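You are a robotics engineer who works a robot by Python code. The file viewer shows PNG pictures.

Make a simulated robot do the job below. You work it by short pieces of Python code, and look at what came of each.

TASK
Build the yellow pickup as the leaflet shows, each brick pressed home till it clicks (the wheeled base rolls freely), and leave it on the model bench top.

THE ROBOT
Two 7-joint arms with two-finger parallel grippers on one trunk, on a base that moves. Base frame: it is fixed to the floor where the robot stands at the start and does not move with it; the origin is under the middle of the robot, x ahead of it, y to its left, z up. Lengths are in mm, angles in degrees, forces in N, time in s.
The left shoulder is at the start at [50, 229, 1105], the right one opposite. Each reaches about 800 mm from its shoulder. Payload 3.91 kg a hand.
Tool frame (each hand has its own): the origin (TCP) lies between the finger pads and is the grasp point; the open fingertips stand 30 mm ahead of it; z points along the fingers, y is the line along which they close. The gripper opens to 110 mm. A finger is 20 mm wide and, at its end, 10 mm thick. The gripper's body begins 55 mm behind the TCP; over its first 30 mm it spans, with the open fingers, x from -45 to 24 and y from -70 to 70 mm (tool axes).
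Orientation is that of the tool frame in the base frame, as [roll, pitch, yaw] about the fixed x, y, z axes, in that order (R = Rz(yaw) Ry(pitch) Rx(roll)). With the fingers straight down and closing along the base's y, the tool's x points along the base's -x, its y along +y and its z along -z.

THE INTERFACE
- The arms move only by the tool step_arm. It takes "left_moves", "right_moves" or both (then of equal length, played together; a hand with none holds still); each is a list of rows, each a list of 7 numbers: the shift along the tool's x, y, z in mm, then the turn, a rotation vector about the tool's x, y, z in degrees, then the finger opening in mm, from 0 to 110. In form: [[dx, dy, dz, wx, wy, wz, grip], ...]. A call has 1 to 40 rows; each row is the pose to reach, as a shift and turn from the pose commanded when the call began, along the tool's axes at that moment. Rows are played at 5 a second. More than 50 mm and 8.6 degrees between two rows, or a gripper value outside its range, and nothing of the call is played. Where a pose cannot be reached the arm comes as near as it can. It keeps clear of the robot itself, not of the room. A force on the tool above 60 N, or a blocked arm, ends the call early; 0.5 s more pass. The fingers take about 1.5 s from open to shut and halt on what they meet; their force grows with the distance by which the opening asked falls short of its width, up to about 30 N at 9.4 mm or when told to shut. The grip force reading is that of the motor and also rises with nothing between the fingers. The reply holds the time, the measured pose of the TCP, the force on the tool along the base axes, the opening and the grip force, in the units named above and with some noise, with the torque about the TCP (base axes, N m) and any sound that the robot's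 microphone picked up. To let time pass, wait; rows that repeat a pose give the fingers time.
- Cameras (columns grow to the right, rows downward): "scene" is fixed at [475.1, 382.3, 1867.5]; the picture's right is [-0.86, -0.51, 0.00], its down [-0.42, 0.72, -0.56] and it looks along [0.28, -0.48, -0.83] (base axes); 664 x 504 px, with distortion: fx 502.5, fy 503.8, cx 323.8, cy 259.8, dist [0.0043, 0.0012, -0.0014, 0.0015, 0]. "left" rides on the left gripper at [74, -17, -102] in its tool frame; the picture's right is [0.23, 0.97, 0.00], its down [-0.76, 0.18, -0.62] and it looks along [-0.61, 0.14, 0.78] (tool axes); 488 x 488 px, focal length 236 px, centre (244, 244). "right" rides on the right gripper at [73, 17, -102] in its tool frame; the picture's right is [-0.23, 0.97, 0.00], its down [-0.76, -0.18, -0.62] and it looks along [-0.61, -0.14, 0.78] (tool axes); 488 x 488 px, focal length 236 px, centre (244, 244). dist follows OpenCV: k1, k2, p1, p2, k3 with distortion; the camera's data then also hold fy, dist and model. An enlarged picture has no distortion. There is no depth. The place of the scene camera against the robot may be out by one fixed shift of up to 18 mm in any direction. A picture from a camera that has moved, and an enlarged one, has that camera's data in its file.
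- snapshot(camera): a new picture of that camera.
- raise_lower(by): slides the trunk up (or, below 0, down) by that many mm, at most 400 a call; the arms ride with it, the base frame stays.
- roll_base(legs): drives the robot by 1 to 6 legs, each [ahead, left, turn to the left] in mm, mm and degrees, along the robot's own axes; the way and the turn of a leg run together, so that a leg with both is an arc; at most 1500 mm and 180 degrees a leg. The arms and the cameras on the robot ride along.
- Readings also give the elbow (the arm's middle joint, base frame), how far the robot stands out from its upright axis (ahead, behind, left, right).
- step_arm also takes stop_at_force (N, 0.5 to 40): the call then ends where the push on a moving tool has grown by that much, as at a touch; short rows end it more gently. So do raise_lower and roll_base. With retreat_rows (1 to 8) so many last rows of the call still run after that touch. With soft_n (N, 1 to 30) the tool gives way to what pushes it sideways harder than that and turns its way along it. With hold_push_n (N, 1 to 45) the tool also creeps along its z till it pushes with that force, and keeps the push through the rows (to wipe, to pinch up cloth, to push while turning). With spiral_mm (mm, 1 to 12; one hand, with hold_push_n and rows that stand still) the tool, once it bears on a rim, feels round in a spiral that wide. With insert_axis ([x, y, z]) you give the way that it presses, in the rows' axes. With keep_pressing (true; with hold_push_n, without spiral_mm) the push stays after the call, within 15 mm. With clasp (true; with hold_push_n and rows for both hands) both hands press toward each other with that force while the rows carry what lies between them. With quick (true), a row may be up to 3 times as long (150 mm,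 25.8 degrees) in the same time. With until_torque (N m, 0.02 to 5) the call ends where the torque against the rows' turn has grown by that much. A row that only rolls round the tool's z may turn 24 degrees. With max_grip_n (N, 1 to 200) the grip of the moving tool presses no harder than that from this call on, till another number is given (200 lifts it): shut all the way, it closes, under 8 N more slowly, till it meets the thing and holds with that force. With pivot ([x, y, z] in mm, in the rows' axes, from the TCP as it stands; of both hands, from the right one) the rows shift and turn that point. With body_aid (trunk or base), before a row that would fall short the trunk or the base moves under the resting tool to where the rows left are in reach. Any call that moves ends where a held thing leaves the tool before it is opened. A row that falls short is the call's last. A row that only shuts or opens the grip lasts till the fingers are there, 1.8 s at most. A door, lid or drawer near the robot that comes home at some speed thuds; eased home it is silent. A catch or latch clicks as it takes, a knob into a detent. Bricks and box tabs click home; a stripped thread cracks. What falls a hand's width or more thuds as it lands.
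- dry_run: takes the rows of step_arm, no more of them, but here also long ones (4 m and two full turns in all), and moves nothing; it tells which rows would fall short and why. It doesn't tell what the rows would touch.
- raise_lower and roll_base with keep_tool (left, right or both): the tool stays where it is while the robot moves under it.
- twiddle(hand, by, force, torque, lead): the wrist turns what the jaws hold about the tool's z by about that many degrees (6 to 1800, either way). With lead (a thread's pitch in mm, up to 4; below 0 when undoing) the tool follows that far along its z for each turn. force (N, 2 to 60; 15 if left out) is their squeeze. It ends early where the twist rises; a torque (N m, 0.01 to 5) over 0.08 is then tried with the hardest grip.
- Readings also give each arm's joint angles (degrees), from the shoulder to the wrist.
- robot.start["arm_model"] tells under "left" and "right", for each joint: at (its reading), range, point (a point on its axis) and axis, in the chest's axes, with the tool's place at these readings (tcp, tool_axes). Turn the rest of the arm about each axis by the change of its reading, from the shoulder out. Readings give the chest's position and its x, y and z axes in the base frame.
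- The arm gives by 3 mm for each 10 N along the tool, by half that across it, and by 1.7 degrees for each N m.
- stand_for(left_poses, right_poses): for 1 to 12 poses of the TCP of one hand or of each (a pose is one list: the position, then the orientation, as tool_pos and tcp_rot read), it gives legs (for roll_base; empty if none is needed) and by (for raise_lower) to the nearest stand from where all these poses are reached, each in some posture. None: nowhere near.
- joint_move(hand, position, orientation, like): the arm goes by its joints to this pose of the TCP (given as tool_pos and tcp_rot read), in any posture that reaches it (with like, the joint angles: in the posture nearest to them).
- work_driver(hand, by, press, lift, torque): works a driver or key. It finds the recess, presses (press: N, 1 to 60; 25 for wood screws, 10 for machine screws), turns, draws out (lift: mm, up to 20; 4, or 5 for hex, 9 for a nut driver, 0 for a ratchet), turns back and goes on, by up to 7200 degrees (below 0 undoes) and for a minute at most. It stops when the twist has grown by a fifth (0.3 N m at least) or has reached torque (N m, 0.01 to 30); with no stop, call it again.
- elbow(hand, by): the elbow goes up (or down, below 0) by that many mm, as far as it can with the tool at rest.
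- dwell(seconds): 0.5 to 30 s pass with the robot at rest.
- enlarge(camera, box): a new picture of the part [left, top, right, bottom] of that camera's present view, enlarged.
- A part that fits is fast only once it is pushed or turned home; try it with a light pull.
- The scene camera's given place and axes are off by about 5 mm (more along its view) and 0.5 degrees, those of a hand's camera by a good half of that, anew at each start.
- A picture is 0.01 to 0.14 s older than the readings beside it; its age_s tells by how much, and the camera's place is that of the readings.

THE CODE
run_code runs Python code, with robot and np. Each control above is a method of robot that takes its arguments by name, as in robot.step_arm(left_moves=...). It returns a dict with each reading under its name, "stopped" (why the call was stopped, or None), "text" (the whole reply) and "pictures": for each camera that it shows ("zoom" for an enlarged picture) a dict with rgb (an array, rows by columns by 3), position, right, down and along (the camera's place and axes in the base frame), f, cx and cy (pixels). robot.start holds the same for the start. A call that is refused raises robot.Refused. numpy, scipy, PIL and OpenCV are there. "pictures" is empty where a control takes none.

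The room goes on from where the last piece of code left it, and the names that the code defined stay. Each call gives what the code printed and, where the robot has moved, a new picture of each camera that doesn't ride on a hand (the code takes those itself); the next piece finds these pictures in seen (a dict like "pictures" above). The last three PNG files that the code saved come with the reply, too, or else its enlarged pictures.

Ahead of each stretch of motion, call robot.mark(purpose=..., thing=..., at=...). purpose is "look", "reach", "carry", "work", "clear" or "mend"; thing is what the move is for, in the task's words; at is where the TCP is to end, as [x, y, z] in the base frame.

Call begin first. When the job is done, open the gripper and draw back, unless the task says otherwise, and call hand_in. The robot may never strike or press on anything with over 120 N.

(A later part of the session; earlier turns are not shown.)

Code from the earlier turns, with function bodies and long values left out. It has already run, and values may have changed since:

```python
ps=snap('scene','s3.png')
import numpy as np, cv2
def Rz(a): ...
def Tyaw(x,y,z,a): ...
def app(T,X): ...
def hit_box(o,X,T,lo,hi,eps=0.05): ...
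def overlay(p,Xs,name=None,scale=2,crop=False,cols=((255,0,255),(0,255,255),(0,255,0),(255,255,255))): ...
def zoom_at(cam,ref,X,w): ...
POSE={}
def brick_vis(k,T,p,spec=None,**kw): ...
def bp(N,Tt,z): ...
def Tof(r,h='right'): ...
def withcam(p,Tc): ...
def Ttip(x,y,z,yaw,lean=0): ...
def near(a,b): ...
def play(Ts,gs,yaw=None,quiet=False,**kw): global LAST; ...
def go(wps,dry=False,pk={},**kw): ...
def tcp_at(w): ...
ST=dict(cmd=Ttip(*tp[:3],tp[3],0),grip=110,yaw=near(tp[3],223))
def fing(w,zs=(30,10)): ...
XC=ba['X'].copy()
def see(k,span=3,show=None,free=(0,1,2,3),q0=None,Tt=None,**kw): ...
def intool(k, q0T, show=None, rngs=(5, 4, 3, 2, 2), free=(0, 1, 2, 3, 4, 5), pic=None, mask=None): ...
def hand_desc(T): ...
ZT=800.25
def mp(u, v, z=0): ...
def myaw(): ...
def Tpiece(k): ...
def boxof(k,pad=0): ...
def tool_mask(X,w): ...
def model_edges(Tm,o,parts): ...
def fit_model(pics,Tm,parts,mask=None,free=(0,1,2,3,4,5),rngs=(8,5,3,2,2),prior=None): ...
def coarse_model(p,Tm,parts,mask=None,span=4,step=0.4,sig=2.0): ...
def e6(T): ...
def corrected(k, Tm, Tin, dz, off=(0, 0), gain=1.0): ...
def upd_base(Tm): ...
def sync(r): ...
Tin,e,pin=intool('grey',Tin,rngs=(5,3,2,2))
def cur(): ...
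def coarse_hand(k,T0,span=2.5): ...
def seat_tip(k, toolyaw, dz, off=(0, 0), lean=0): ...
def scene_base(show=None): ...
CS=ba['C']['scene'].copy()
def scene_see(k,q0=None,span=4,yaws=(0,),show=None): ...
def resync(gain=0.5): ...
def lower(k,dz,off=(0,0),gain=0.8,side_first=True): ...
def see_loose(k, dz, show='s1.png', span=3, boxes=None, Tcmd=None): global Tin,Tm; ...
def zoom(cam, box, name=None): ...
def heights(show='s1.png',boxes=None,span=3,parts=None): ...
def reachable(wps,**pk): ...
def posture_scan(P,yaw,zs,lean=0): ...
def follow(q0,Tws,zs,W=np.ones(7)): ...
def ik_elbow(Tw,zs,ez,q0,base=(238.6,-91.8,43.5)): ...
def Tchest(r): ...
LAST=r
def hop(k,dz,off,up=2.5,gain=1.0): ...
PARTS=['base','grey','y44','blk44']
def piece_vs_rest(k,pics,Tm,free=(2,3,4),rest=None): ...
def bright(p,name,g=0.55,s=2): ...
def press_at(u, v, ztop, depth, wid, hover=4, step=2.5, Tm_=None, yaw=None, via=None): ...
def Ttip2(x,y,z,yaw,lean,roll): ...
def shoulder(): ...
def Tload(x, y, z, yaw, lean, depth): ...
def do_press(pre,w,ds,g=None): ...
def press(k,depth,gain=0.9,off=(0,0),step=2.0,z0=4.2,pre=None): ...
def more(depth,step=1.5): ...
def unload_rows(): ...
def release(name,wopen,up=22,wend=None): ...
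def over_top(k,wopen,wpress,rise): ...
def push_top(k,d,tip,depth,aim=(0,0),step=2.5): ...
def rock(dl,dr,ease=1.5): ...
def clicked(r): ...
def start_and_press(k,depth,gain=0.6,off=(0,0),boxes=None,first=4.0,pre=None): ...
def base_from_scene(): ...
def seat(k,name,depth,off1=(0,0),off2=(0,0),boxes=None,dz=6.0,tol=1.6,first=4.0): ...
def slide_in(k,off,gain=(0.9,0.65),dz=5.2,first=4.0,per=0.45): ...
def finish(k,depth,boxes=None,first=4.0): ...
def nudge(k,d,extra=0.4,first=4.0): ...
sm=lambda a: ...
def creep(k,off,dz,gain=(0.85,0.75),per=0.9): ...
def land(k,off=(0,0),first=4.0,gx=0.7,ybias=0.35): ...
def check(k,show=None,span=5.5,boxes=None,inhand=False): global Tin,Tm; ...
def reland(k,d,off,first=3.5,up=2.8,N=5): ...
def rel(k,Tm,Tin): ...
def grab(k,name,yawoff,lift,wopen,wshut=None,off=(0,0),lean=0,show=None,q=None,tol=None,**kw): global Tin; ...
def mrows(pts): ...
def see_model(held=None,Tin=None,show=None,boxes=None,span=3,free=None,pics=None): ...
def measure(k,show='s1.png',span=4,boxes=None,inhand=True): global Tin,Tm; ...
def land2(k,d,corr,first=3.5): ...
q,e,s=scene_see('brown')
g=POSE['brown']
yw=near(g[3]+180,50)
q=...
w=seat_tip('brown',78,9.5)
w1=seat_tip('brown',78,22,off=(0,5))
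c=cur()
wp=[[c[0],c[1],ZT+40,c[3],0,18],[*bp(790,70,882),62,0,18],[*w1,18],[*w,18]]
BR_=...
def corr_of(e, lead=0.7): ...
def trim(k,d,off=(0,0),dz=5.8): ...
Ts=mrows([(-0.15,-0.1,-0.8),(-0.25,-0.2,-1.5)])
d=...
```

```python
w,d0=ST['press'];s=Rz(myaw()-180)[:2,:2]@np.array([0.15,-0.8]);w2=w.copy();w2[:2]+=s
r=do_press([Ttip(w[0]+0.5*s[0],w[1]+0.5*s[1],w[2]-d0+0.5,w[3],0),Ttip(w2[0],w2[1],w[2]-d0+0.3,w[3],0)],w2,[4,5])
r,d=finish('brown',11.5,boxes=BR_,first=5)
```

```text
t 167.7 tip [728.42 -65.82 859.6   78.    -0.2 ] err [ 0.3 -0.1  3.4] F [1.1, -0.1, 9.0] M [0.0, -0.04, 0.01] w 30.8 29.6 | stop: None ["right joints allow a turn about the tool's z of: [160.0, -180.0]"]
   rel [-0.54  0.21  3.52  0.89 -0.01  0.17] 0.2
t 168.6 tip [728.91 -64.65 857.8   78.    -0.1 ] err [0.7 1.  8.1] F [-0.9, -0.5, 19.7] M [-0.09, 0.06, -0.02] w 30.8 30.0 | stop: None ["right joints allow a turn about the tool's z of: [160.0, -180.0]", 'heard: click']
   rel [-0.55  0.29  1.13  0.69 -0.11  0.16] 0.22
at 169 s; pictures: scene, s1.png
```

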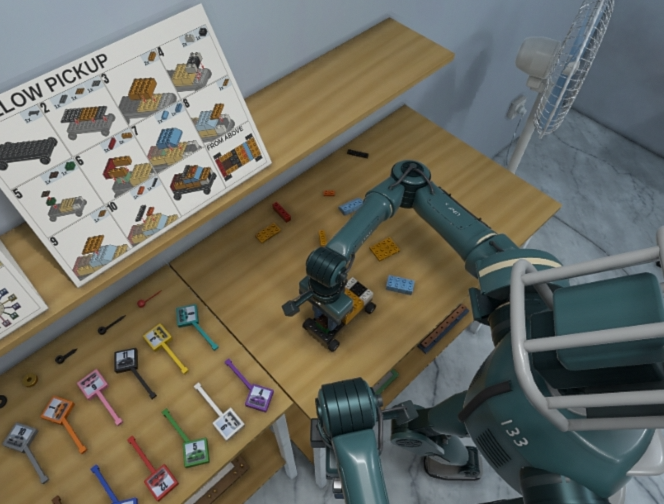

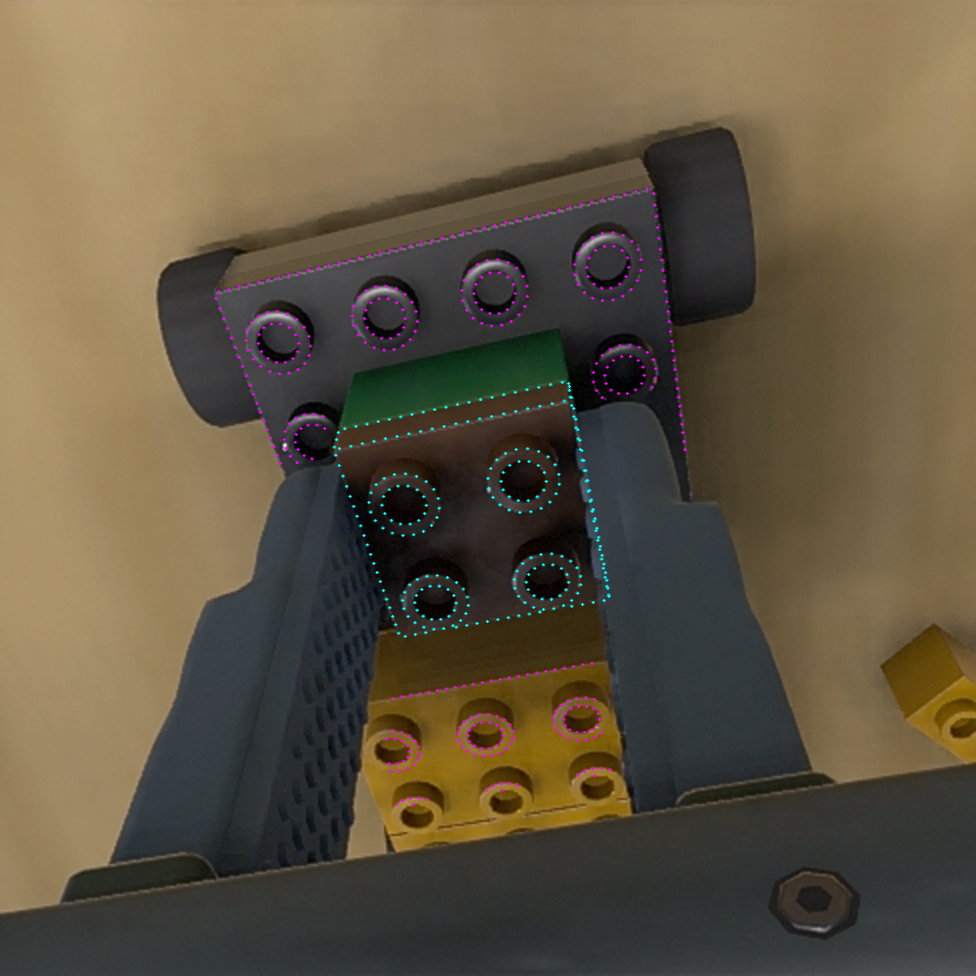

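```python
PARTS.append('brown')
r=release('brown 2x2 plate',42,up=20,wend=52)
Tm=heights(parts=['blk44','y24b','brown'],span=5,boxes=BR_);upd_base(Tm)
g=POSE['y13a'];yw=near(g[3]+90,40)
wp=[[*bp(785,85,876),52,0,62],[g[0],g[1],ZT+38,yw,0,62]]
if reachable(wp+[[g[0],g[1],ZT+14,yw,0,62]],blend=40):
    robot.mark(purpose='reach',thing='yellow 1x3 brick',at=tcp_at([g[0],g[1],ZT+15,yw,0]))
    r=go(wp,pk=dict(blend=40,vmax=38,ramp=2.5));resync()
    q,p=see('y13a',show='s2.png',span=5)
    if np.linalg.norm(q[:2]-g[:2])<5:
        r=grab('y13a','yellow 1x3 brick',90,15.0,58,wshut=34,q=q,off=(-3.6,0),tol=(-1.5,1.0))
```

```text
t 170.4 tip [729.81 -65.95 876.8   78.    -0.1 ] err [ 1.9 -0.2 -0.4] F [-0.8, -0.2, 0.2] M [0.01, 0.0, 0.0] w 51.9 0.0 | stop: None ["right joints allow a turn about the tool's z of: [160.0, -180.0]"]
    blk44 dz [0.09] n 415
    y24b dz [-0.07] n 353
    brown dz [0.08] n 216
t 172.6 tip [ 796.1 -190.9  837.    28.3   -0. ] err [-1.2  0.5 -1.2] F [0.1, -1.1, 0.2] M [-0.03, 0.01, 0.0] w 61.7 0.0 | stop: None ["right joints allow a turn about the tool's z of: [130.0, -200.0]"]
   rows 9 q [78.9, 78.3, -77.8, 110.1, -91.6, 92.0, 33.0] elbow (738.0, -252.5, 1046.7)
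  see y13a [ 798.84 -189.22  800.86  -61.83] moved [ 1.56  2.15  0.61 -0.21] e 0.36
t 173.7 tip [ 794.7 -190.5  815.3   28.4   -0. ] err [-1.   0.4 -0.6] F [-0.7, 0.2, 0.7] M [0.01, 0.02, 0.01] w 57.7 0.2 | stop: None ["right joints allow a turn about the tool's z of: [130.0, -200.0]"]
  see y13a [ 799.85 -189.96  799.74  -62.08] moved [ 1.01 -0.74 -1.12 -0.25] e 0.33
   tips over underside 16.12
t 174.8 tip [ 794.8 -190.   814.7   27.9    0. ] err [-0.9  0.9 -0. ] F [0.6, 0.6, 0.1] M [-0.01, 0.01, -0.02] w 46.4 29.6 | stop: None ["right joints allow a turn about the tool's z of: [130.0, -200.0]"]
   gripped [  4.3   -0.18 -15.02   0.23  -0.18 -89.93] 0.27
at 175 s; pictures: scene, s1.png, s2.png, hand.png
```

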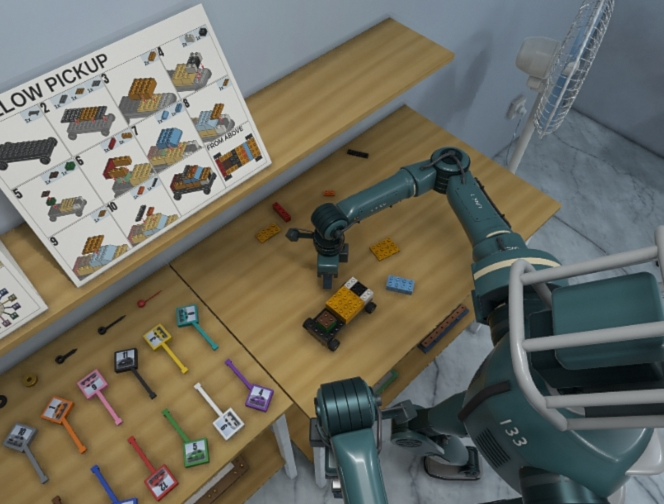

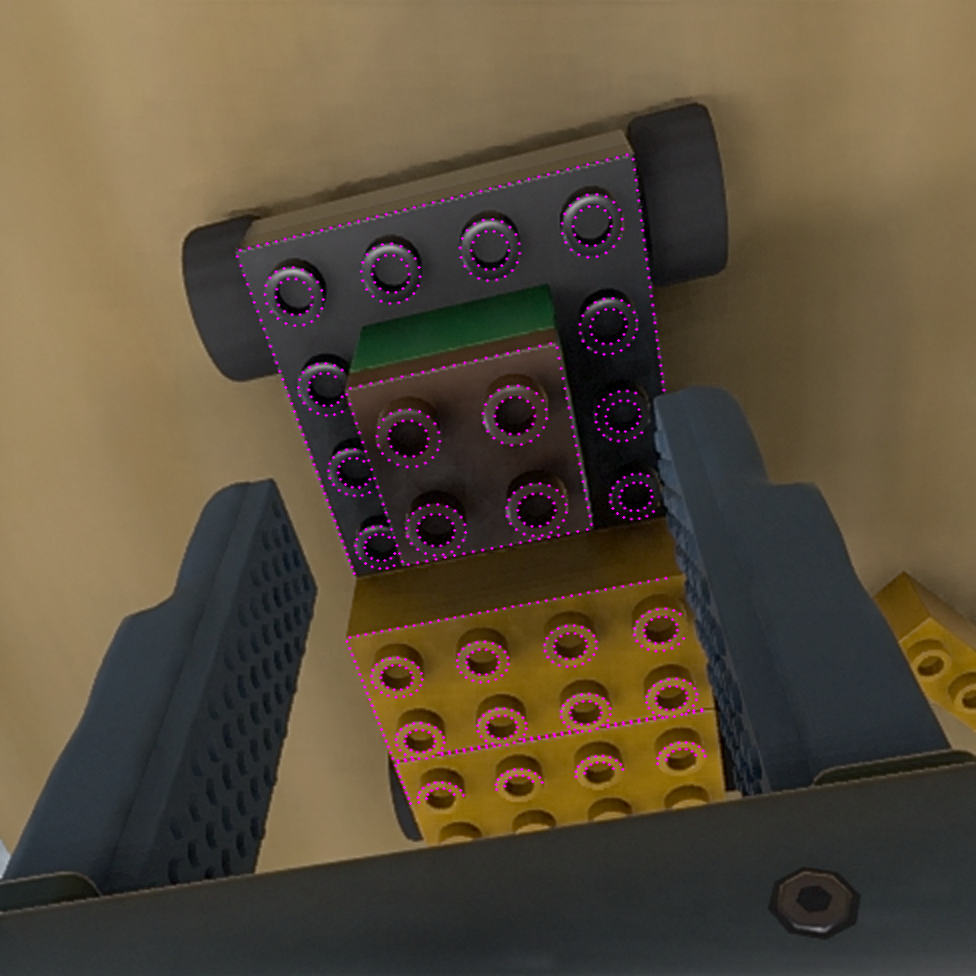

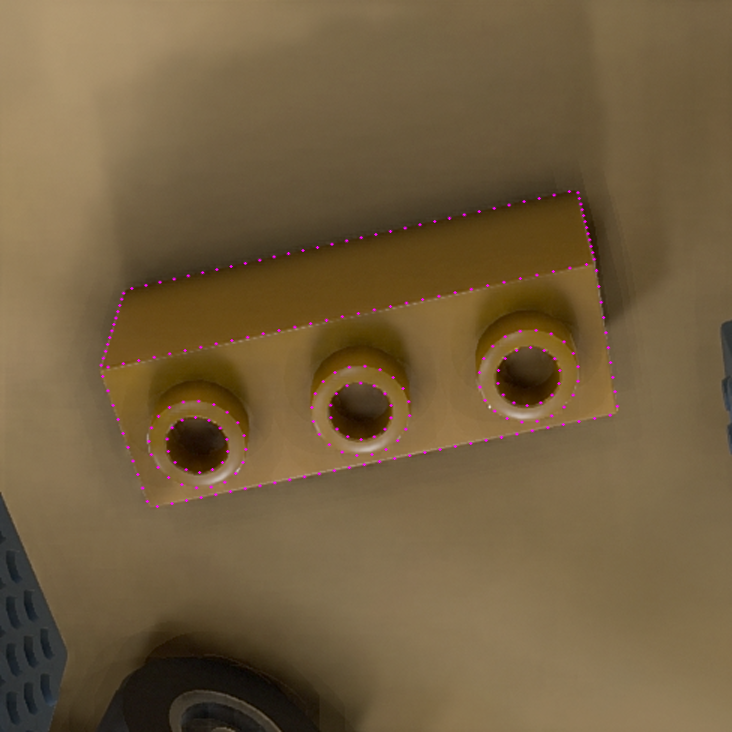

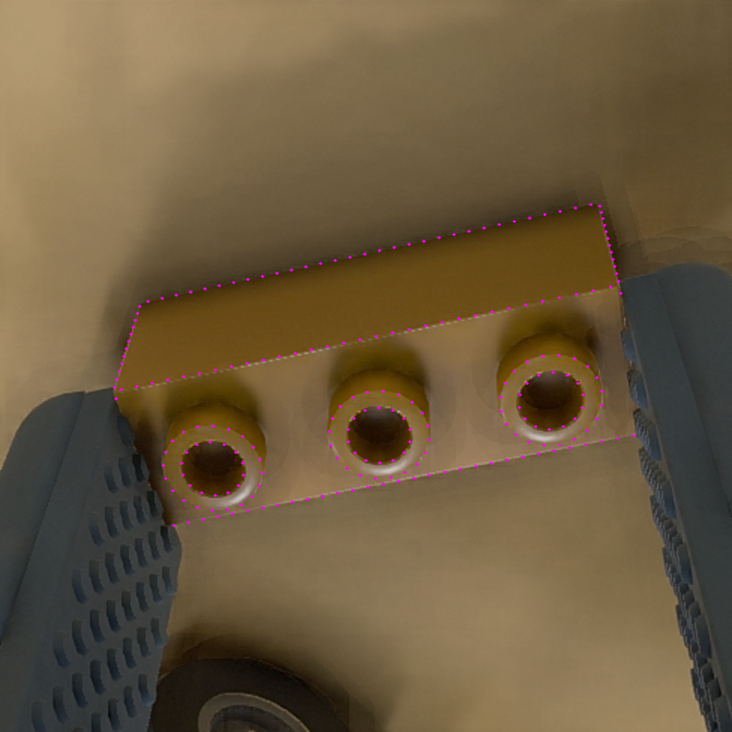

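```python
Tin0=Tin.copy()
w=seat_tip('y13a',-12,14,off=(-3,-3.2));w1=seat_tip('y13a',-12,42,off=(-5,-5));c=cur();print(w)
wp=[[c[0],c[1],ZT+62,c[3],0,34],[*bp(775,75,900),12,0,34],[*w1,34],[*w,34]]
BY=[[120,70,370,320],[160,120,330,290]]
if reachable(wp,blend=20):
    robot.mark(purpose='carry',thing='yellow 1x3 brick',at=tcp_at(w))
    r=go(wp,pk=dict(blend=20,vmax=28,ramp=3));resync()
    d=measure('y13a',span=5,boxes=BY,inhand=False)
```

```text
[696.27546692 -64.51122251 867.69512904 -11.99268093   0.        ]
t 177.6 tip [694.91 -65.07 867.   -12.    -0.2 ] err [-1.5 -0.6 -0.7] F [0.8, 0.3, 0.3] M [-0.03, -0.03, 0.01] w 46.4 30.3 | stop: None ["right joints allow a turn about the tool's z of: [60.0, -270.0]"]
   rows 12 q [84.6, 59.6, -77.9, 123.7, -88.3, 97.6, 105.8] elbow (769.4, -154.5, 1048.1)
   in hand [  4.3   -0.18 -15.02   0.23  -0.18 -89.93] 0 | rel [-3.22 -4.83 14.39  0.43 -0.08 -0.07] 0.26 | model [ 718.8 -114.1  824.5   -0.2   -0.1 -101.8]
at 178 s; pictures: scene, s1.png
```

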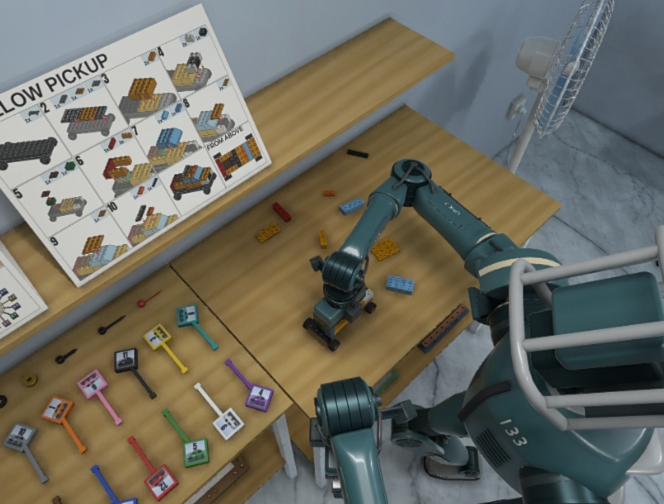

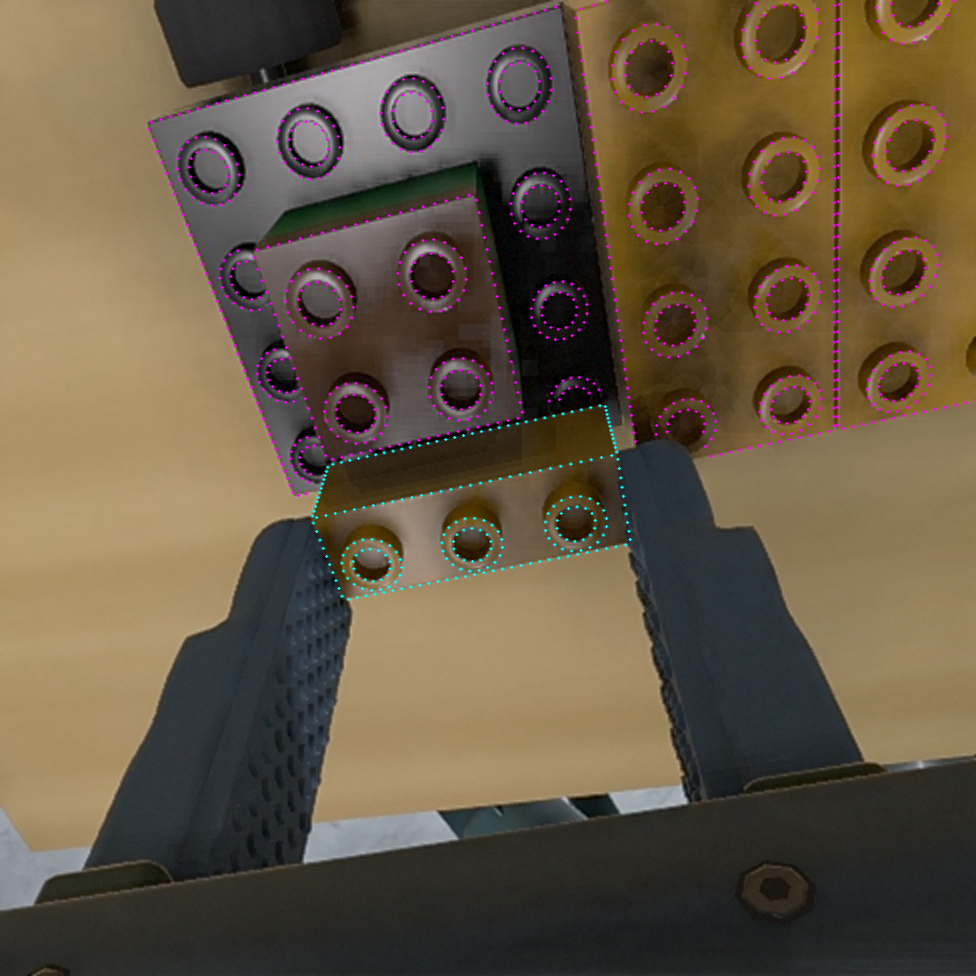

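```python
robot.mark(purpose='work',thing='yellow 1x3 brick',at=tcp_at(seat_tip('y13a',-12,9.3)))
r=trim('y13a',d,off=(-0.4,-0.4),dz=9.6);d=measure('y13a',boxes=BY,inhand=False)
```

```text
trim 2.12 3.73
t 178.7 tip [698.46 -67.46 863.1  -12.    -0.1 ] err [-0.3  0.1  0.5] F [0.7, -0.8, 0.9] M [0.03, 0.02, 0.01] w 46.4 30.1 | stop: None ["right joints allow a turn about the tool's z of: [60.0, -270.0]"]
   in hand [  4.3   -0.18 -15.02   0.23  -0.18 -89.93] 0 | rel [-2.2  -1.41  9.79  0.33 -0.08 -0.06] 0.23 | model [ 719.  -115.2  824.4   -0.1   -0.1 -101.8]
at 179 s; pictures: scene, s1.png
```

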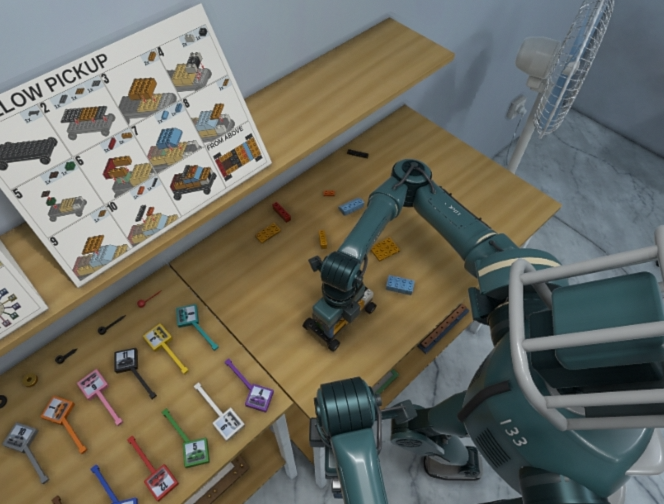

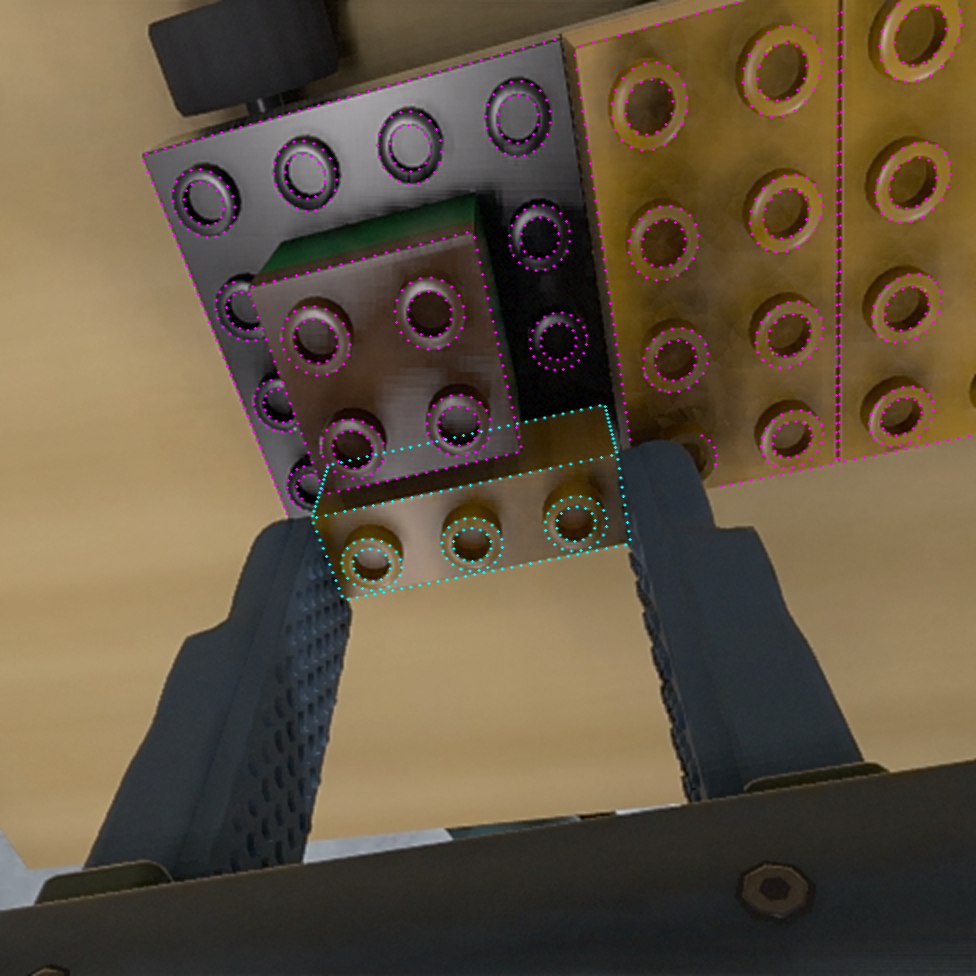

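```python
Ts=mrows([(2.1*a,1.5*a,-0.3*a) for a in (0.3,0.6,0.85,1)]);r=play(Ts,[34]*4);d=measure('y13a',boxes=BY,inhand=False)
```

```text
t 180.0 tip [699.21 -68.67 864.1  -12.    -0.2 ] err [-0.7  1.3  1.8] F [0.6, 0.4, 0.0] M [-0.02, -0.01, -0.01] w 46.4 29.7 | stop: None ["right joints allow a turn about the tool's z of: [60.0, -270.0]"]
   in hand [  4.3   -0.18 -15.02   0.23  -0.18 -89.93] 0 | rel [ 0.02  0.18  9.73  0.43 -0.08 -0.04] 0.23 | model [ 718.8 -115.1  824.1   -0.2   -0.1 -101.8]
at 180 s; pictures: scene, s1.png
```

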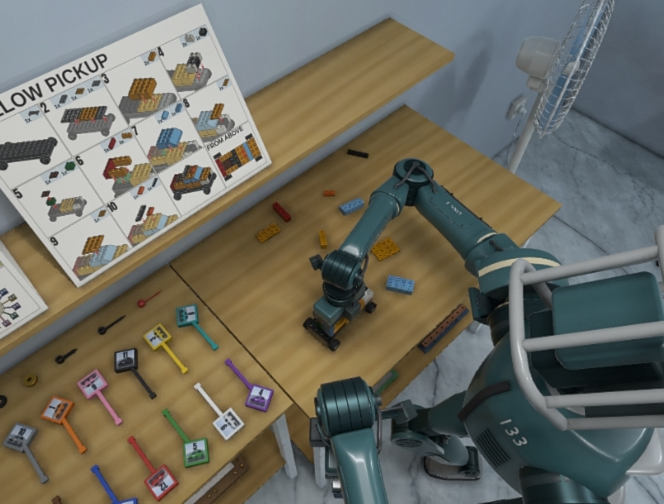

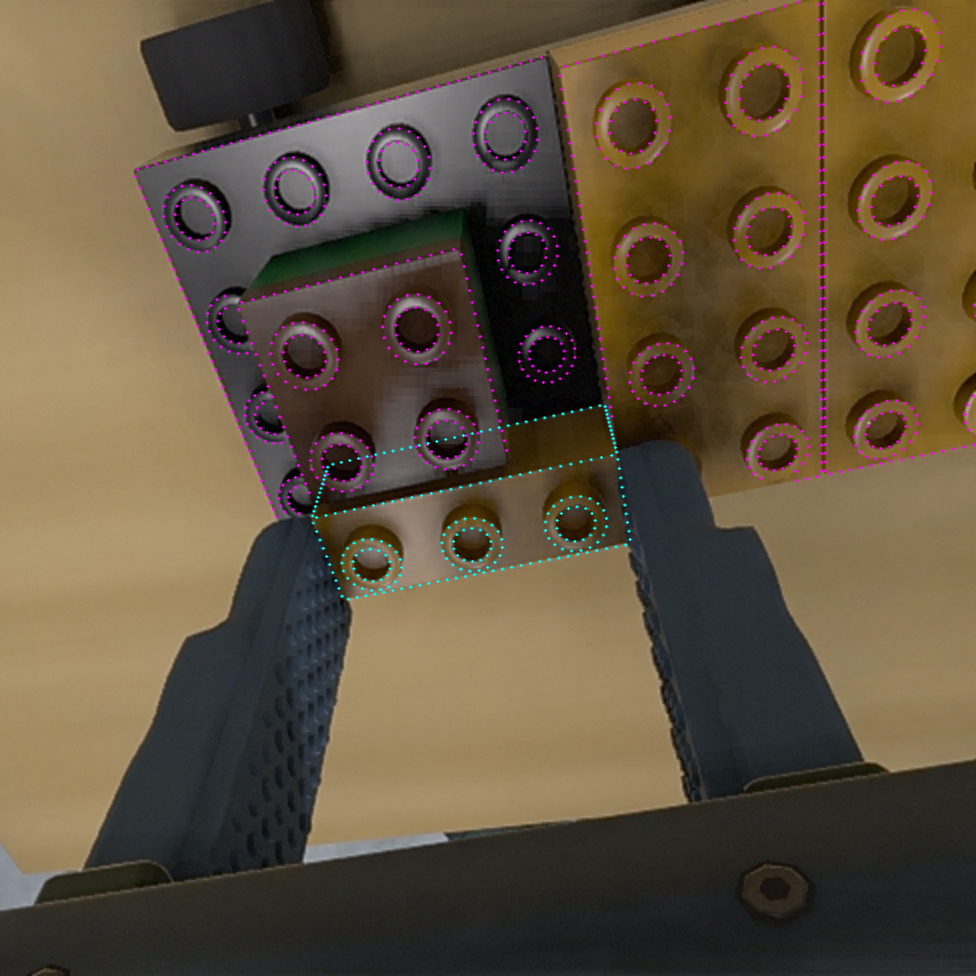

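```python
Ts=mrows([(0,0,-0.6),(0,0,-0.6),(0,0,2.5),(0,0,6.5),(0,0,6.5)])
r=play(Ts,[34,53,53,53,22]);resync()
def see_loose(k,dz,show='s1.png',span=4,boxes=None,Tcmd=None,free=(0,1,2,3,4,5)):
    global Tin,Tm
    c=ST['cmd'].copy()
    if Tcmd is not None: ST['cmd']=Tcmd
    T0=np.linalg.inv(ST['cmd'])@Tyaw(*POSE['base'])@Tpiece(k)@Tyaw(0,0,dz,0)
    Tm,e,pics,ob=see_model(k,T0,boxes=boxes or [[125,45,355,275],[165,115,325,275]],span=span);upd_base(Tm);ST['cmd']=c
    def mask(X):
        m=tool_mask(X,LAST['right_grip_width'])
        for j in PARTS: m&=~hit_box(XC[:3,3],X,Tm@Tpiece(j),*boxof(j,0.3))
        return m
    Tin,e0,pic=intool(k,Tm@Tpiece(k)@Tyaw(0,0,dz,0),rngs=(8,5,3,2,2),mask=mask,free=free)
    if show: overlay(pics[-1],[app(Tm,np.vstack([o[1] for o in ob])),app(Tin,brick_vis(k,Tin,pics[0])[0])],show,scale=2)
    d=e6(rel(k,Tm,Tin));tip=app(np.linalg.inv(Tm@Tpiece(k)),[0,0,30])
    print('   rel',d.round(2),round(e0,2),round(e,2),'tips from seat',tip.round(2));return d,tip
d,tip=see_loose('y13a',3.7,boxes=BY)
bright(zoom_at('scene',withcam(ps,CS),mp(2.5,1,20),60),'s2.png',g=0.7)
```

```text
t 182.0 tip [701.11 -69.87 870.2  -12.    -0.2 ] err [1.2 0.1 1.4] F [-0.9, -0.7, -0.1] M [-0.01, 0.01, -0.06] w 22.6 0.2 | stop: None ["right joints allow a turn about the tool's z of: [60.0, -270.0]"]
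   rel [-0.35  0.05  2.97  0.06 -0.95  0.17] 0.27 0.24 tips from seat [-0.99 -2.99 31.94]
at 182 s; pictures: scene, s1.png, s2.png
```

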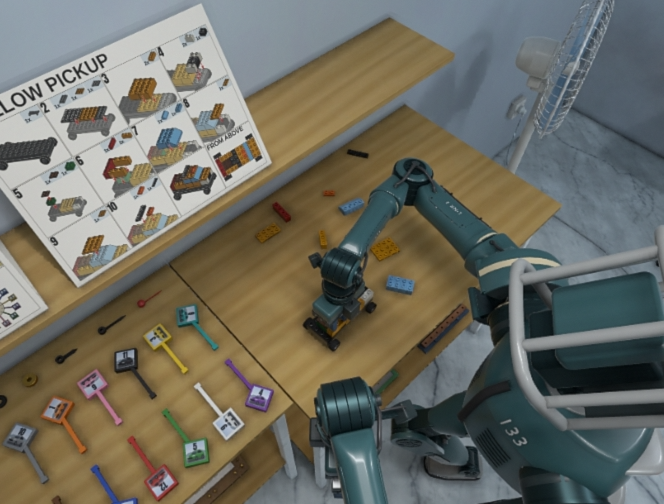

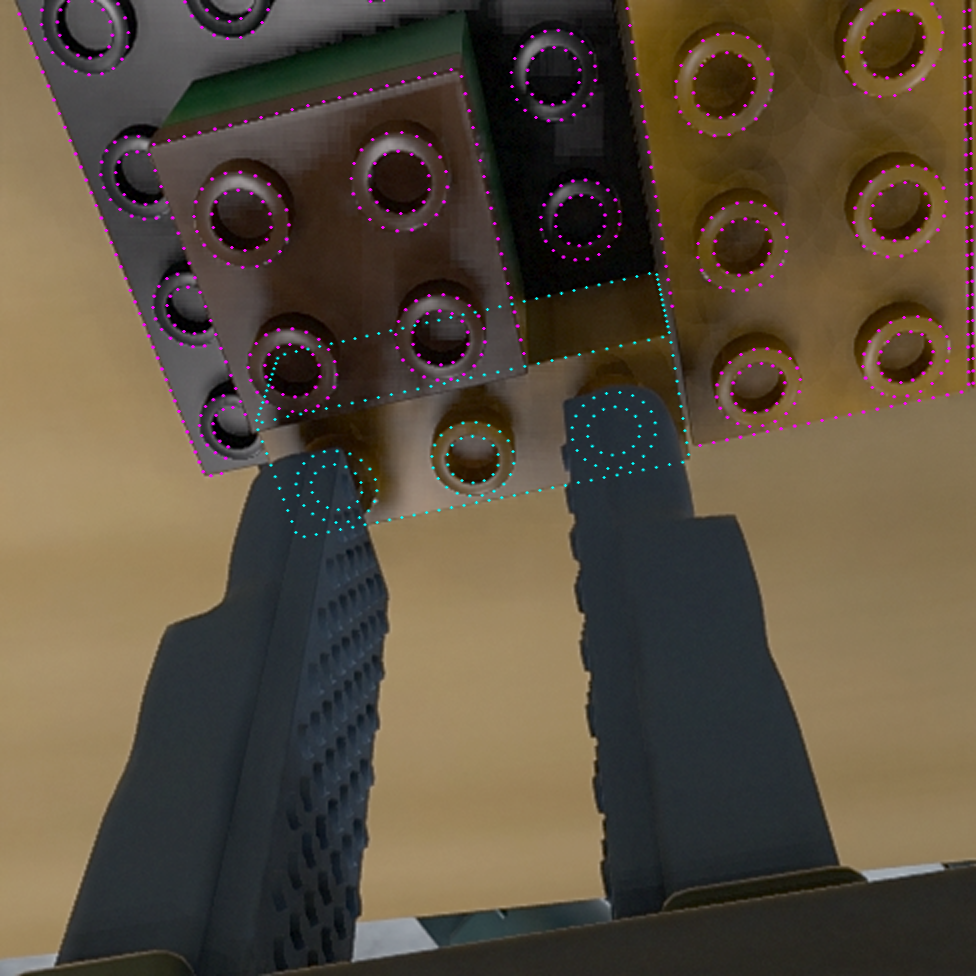

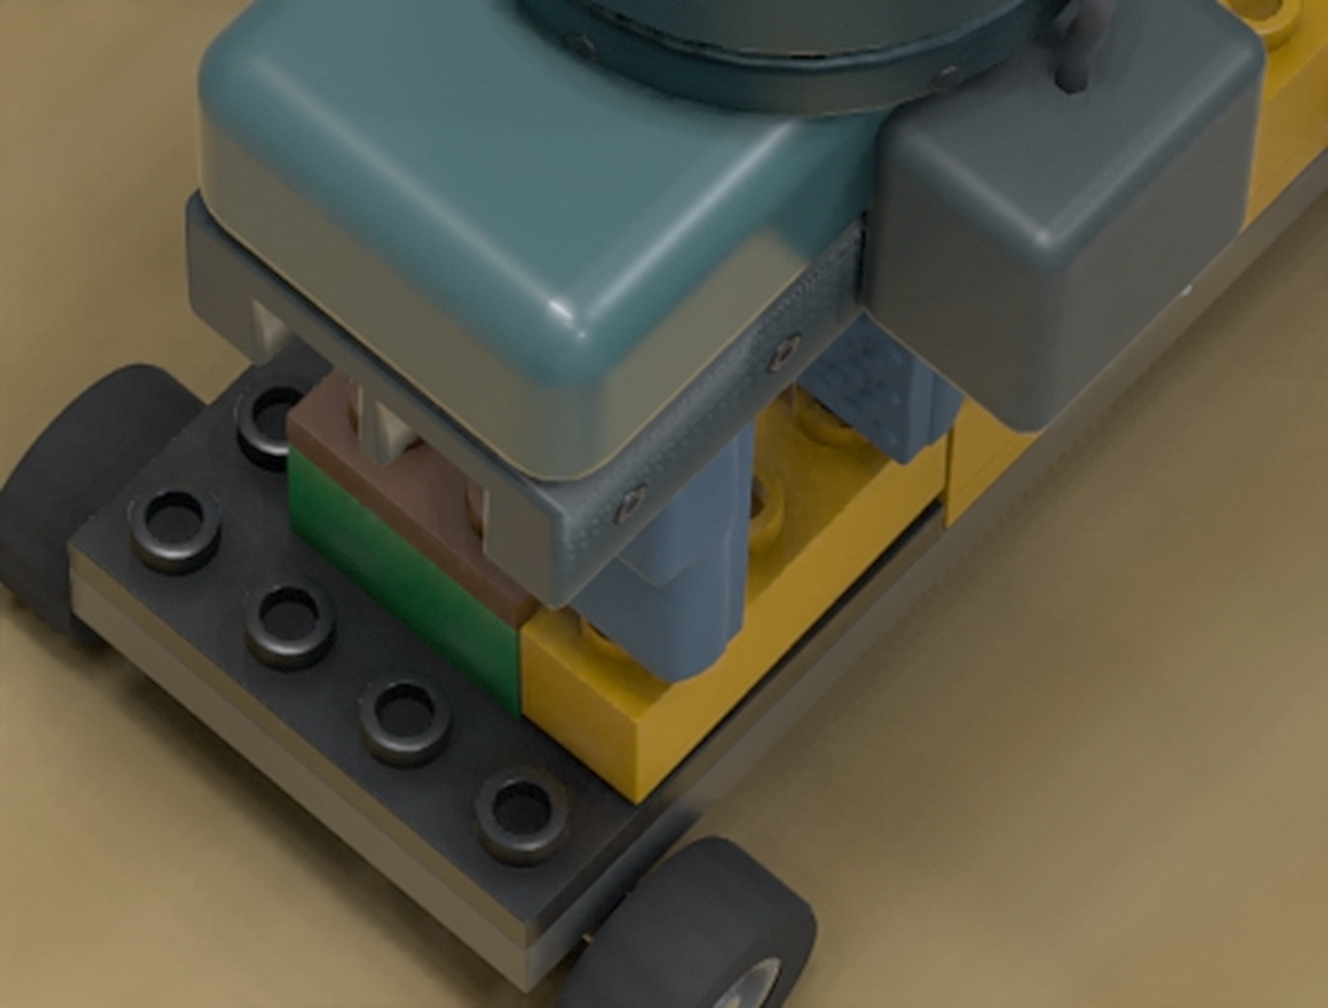

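```python
r=push_top('y13a',d,tip,10.5,aim=(-0.5,-3.9),step=2)
d,tip=see_loose('y13a',0.0,Tcmd=Tof(r),boxes=BY,free=(2,))
```

```text
t 184.0 tip [699.86 -68.06 861.3  -12.1   -0.1 ] err [0.2 2.  7.8] F [-1.2, 0.0, 20.4] M [-0.17, 0.01, 0.03] w 22.6 0.0 | stop: None ["right joints allow a turn about the tool's z of: [60.0, -270.0]", 'heard: click']
   rel [ 0.   -0.   -0.05 -0.    0.    0.  ] 0.45 0.24 tips from seat [ 0.68 -4.77 23.5 ]
at 184 s; pictures: scene, s1.png
```

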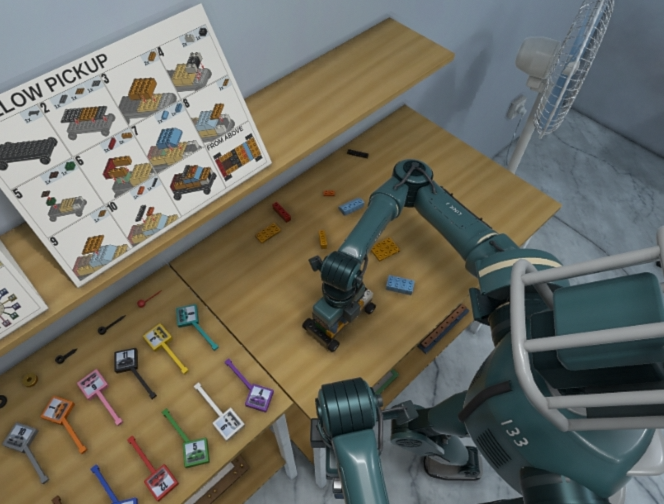

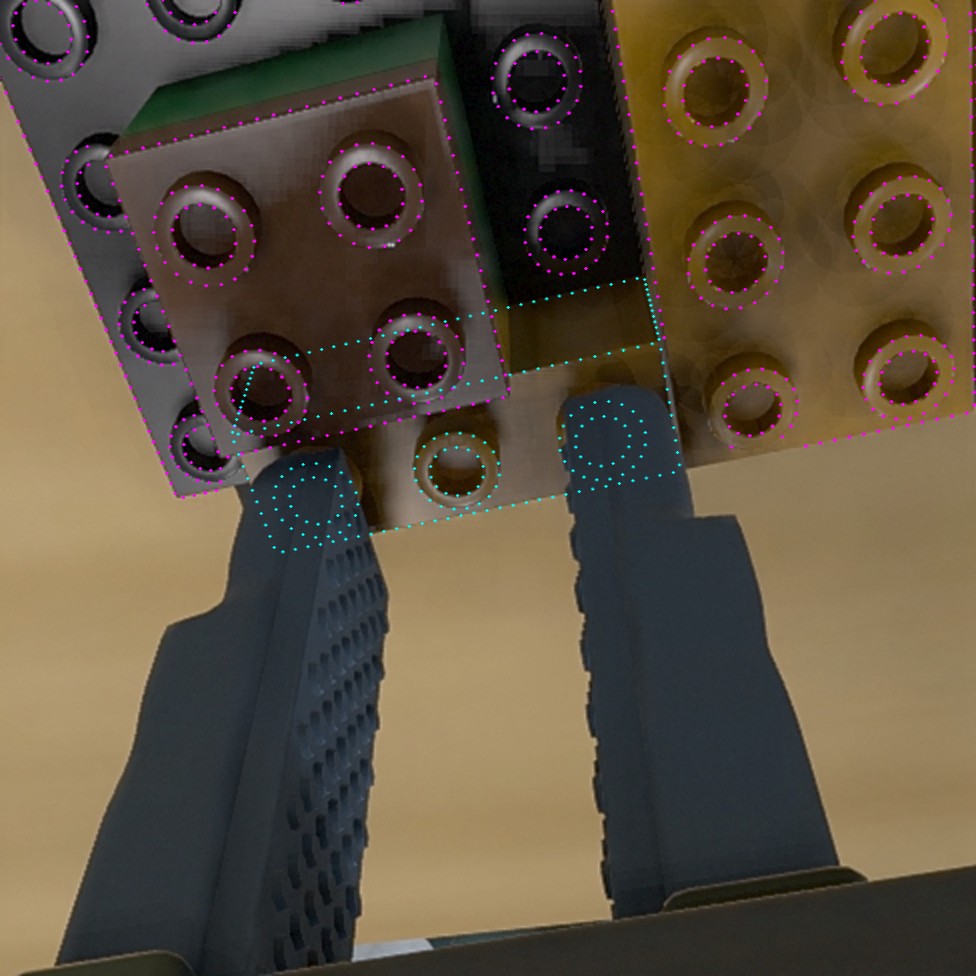

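```python
PARTS.append('y13a')
r=release('yellow 1x3 brick',22,up=20,wend=34)
q,e,s=scene_see('y13b');print((q-POSE['y13b']).round(1),s)
g=POSE['y13b'];yw=near(g[3]+90,20)
wp=[[*bp(790,60,880),12,0,56],[*bp(870,0,845),30,0,62],[g[0],g[1],ZT+35,yw,0,62]]
if reachable(wp+[[g[0],g[1],ZT+14,yw,0,62]],blend=40):
    robot.mark(purpose='reach',thing='yellow 1x3 brick',at=tcp_at([g[0],g[1],ZT+15,yw,0]))
    r=go(wp,pk=dict(blend=40,vmax=38,ramp=2.5));resync()
    q,p=see('y13b',show='s2.png',span=5)
    if np.linalg.norm(q[:2]-g[:2])<5:
        r=grab('y13b','yellow 1x3 brick',90,15.0,58,wshut=34,q=q,off=(4.2,0),tol=(-1.5,1.1))
```

```text
t 185.4 tip [698.84 -70.64 880.7  -12.2    0.1 ] err [-0.5 -0.4 -0.5] F [0.3, 0.5, 0.0] M [0.01, 0.0, 0.01] w 34.6 0.1 | stop: None ["right joints allow a turn about the tool's z of: [60.0, -270.0]"]
[ 0.1 -0.1  0.   0.1] 6.91530564819795
t 188.0 tip [ 866.16 -286.13  833.7    38.5     0.1 ] err [ 0.2  1.7 -1.5] F [0.1, 0.1, -0.2] M [0.01, 0.0, 0.0] w 62.4 0.1 | stop: None ["right joints allow a turn about the tool's z of: [170.0, -170.0]"]
   rows 10 q [75.7, 82.1, -74.5, 91.6, -91.9, 91.4, 0.6] elbow (723.8, -271.3, 1049.0)
  see y13b [ 868.39 -286.63  799.82  -51.52] moved [ 2.41  1.18 -0.42  0.1 ] e 0.39
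t 189.1 tip [ 871.36 -285.43  813.8    38.4     0.1 ] err [-0.3 -1.4 -1. ] F [0.1, 0.0, 0.5] M [-0.02, 0.01, 0.0] w 58.5 0.0 | stop: None ["right joints allow a turn about the tool's z of: [170.0, -170.0]"]
  see y13b [ 867.96 -285.79  799.55  -51.42] moved [-0.43  0.85 -0.27  0.1 ] e 0.42
   tips over underside 15.27
t 189.9 tip [ 871.36 -285.43  813.9    38.5     0.1 ] err [-0.3 -1.4 -0.9] F [0.4, -0.4, 0.0] M [-0.04, -0.03, 0.0] w 46.3 30.0 | stop: None ["right joints allow a turn about the tool's z of: [170.0, -170.0]"]
   gripped [ -3.87  -0.36 -15.     0.18  -0.59 -89.78] 0.32
at 190 s; pictures: scene, s2.png, hand.png
```

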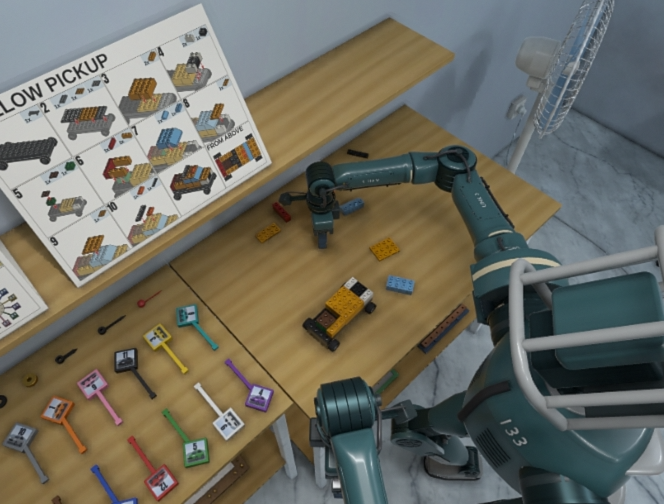

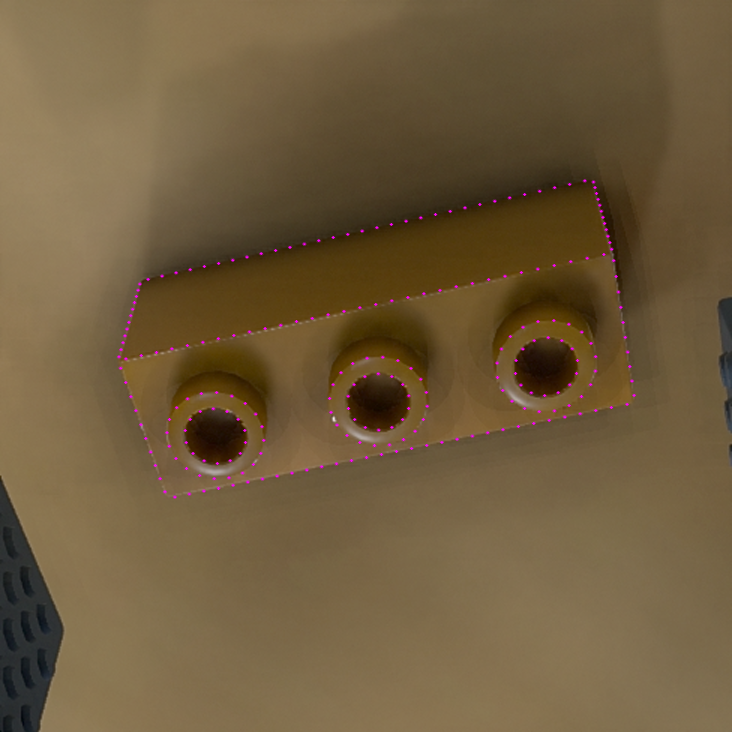

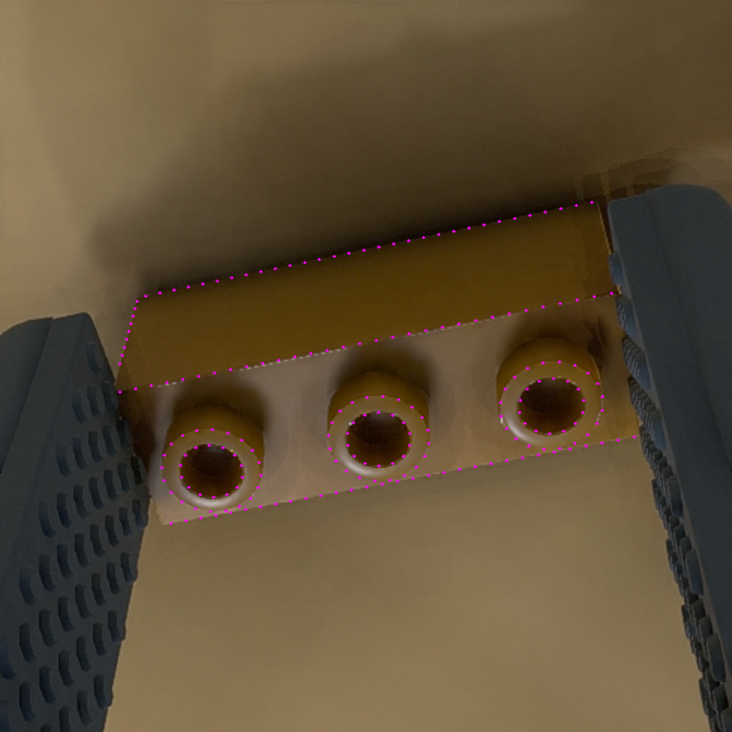

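```python
base_from_scene()
w=seat_tip('y13b',-12,12.5,off=(-3.2,3.6));w1=seat_tip('y13b',-12,24,off=(-14,20));c=cur();print(w)
wp=[[c[0],c[1],ZT+36,c[3],0,34],[*bp(840,80,872),12,0,34],[*w1,34],[*w,34]]
BY2=[[125,130,365,370],[160,150,330,320]]
if reachable(wp,blend=18):
    robot.mark(purpose='carry',thing='yellow 1x3 brick',at=tcp_at(w))
    r=go(wp,pk=dict(blend=18,vmax=30,ramp=3));resync()
    d=measure('y13b',span=5,boxes=BY2,inhand=False)
def slide(k,d,off,dz,frac=1.0,per=0.8):
    cx,cy=frac*(off[0]-d[0]),frac*(off[1]-d[1]);h=dz-d[2];N=int(max(2,np.ceil(np.hypot(cx,cy)/per),np.ceil(abs(h)/2.2)))
    v=np.minimum(1,(N-np.arange(N)-0.3)/2);a=np.cumsum(v)/v.sum();yw=cur()[3]-0.6*d[5]
    return play(mrows([(cx*x,cy*x,h*x,-0.6*d[5]*x) for x in a]),[ST['grip']]*N,yw)
if -7<d[0]<-0.5 and 0.5<d[1]<7 and 10<d[2]<16:
    robot.mark(purpose='work',thing='yellow 1x3 brick',at=tcp_at(seat_tip('y13b',-12,9.3)))
    r=slide('y13b',d,(-0.5,0.5),9.7);d=measure('y13b',boxes=BY2,inhand=False)
```

```text
scene base [ 717.55 -114.78 -101.95] was [ 719.91 -112.46 -101.9 ] 0.2
[758.36002561 -76.09091333 866.17014425 -12.1737866    0.        ]
t 192.8 tip [757.37 -76.61 867.4  -12.    -0.1 ] err [-1.1 -0.6  1.2] F [-1.1, -0.3, -0.3] M [0.04, 0.0, 0.02] w 46.3 30.1 | stop: None ["right joints allow a turn about the tool's z of: [70.0, -260.0]"]
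   rows 13 q [83.7, 60.4, -77.0, 112.2, -90.0, 98.0, 93.4] elbow (766.1, -159.5, 1045.2)
   in hand [ -3.87  -0.36 -15.     0.18  -0.59 -89.78] 0 | rel [-4.37  1.55 13.73  0.28 -0.39  0.02] 0.24 | model [ 719.6 -114.   824.9   -0.1   -0.2 -102. ]
t 194.1 tip [756.97 -80.21 863.9  -11.9   -0.1 ] err [ 0.9 -0.3  1.1] F [0.3, -0.4, 0.9] M [0.0, 0.01, -0.02] w 46.3 30.7 | stop: None ["right joints allow a turn about the tool's z of: [70.0, -260.0]"]
   in hand [ -3.87  -0.36 -15.     0.18  -0.59 -89.78] 0 | rel [-0.21  1.65 11.11  0.28 -0.39  0.06] 0.23 | model [ 718.5 -113.4  823.4   -0.1   -0.2 -102. ]
at 194 s; pictures: scene, s1.png
```

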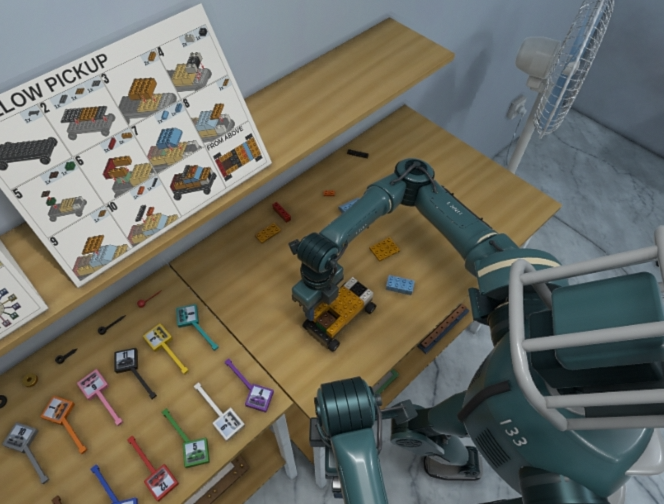

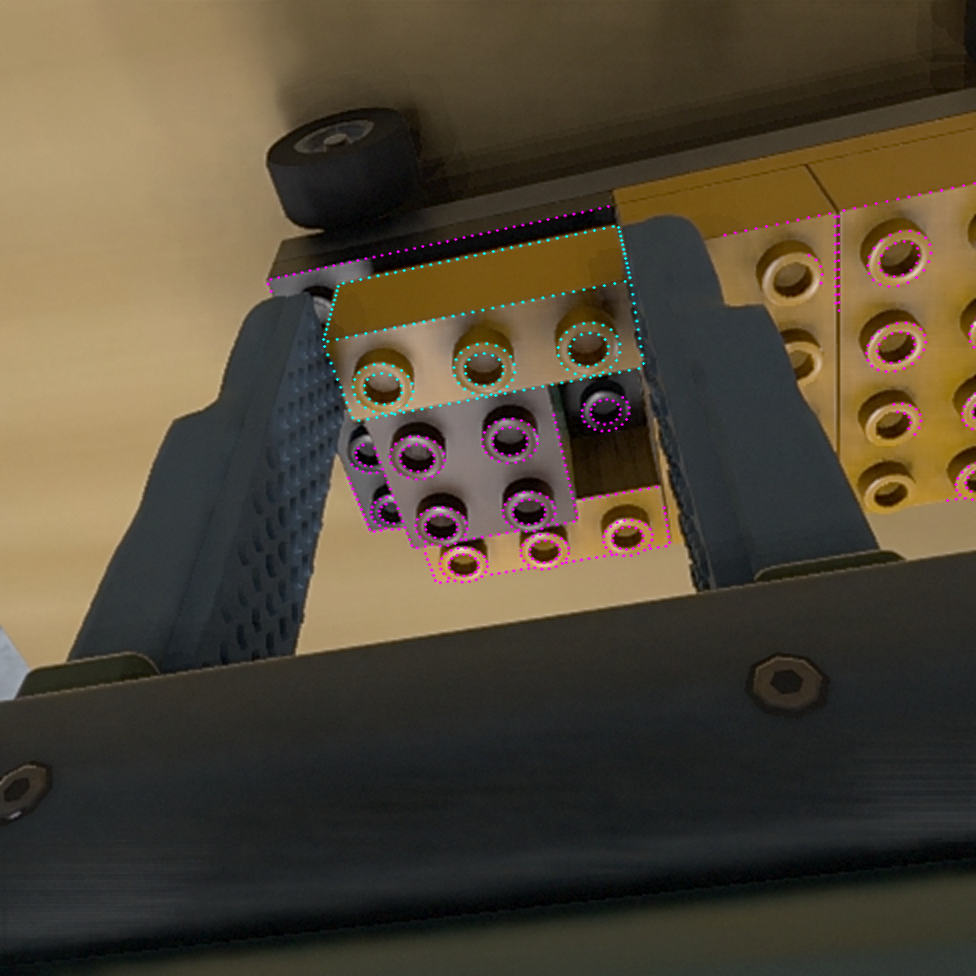

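```python
Ts=mrows([(0.1*a,-1.4*a,-1.5*a) for a in (0.4,0.75,1)]);r=play(Ts,[34]*3);d=measure('y13b',boxes=BY2,inhand=False)
```

```text
t 195.0 tip [754.67 -79.51 862.1  -12.    -0.1 ] err [-0.   0.2  0.8] F [-0.1, 0.4, -0.5] M [0.03, 0.0, 0.03] w 46.3 30.1 | stop: None ["right joints allow a turn about the tool's z of: [70.0, -260.0]"]
   in hand [ -3.87  -0.36 -15.     0.18  -0.59 -89.78] 0 | rel [-0.31  0.24  9.03  0.28 -0.39  0.05] 0.24 | model [ 718.5 -113.6  824.    -0.1   -0.2 -102. ]
at 195 s; pictures: scene, s1.png
```

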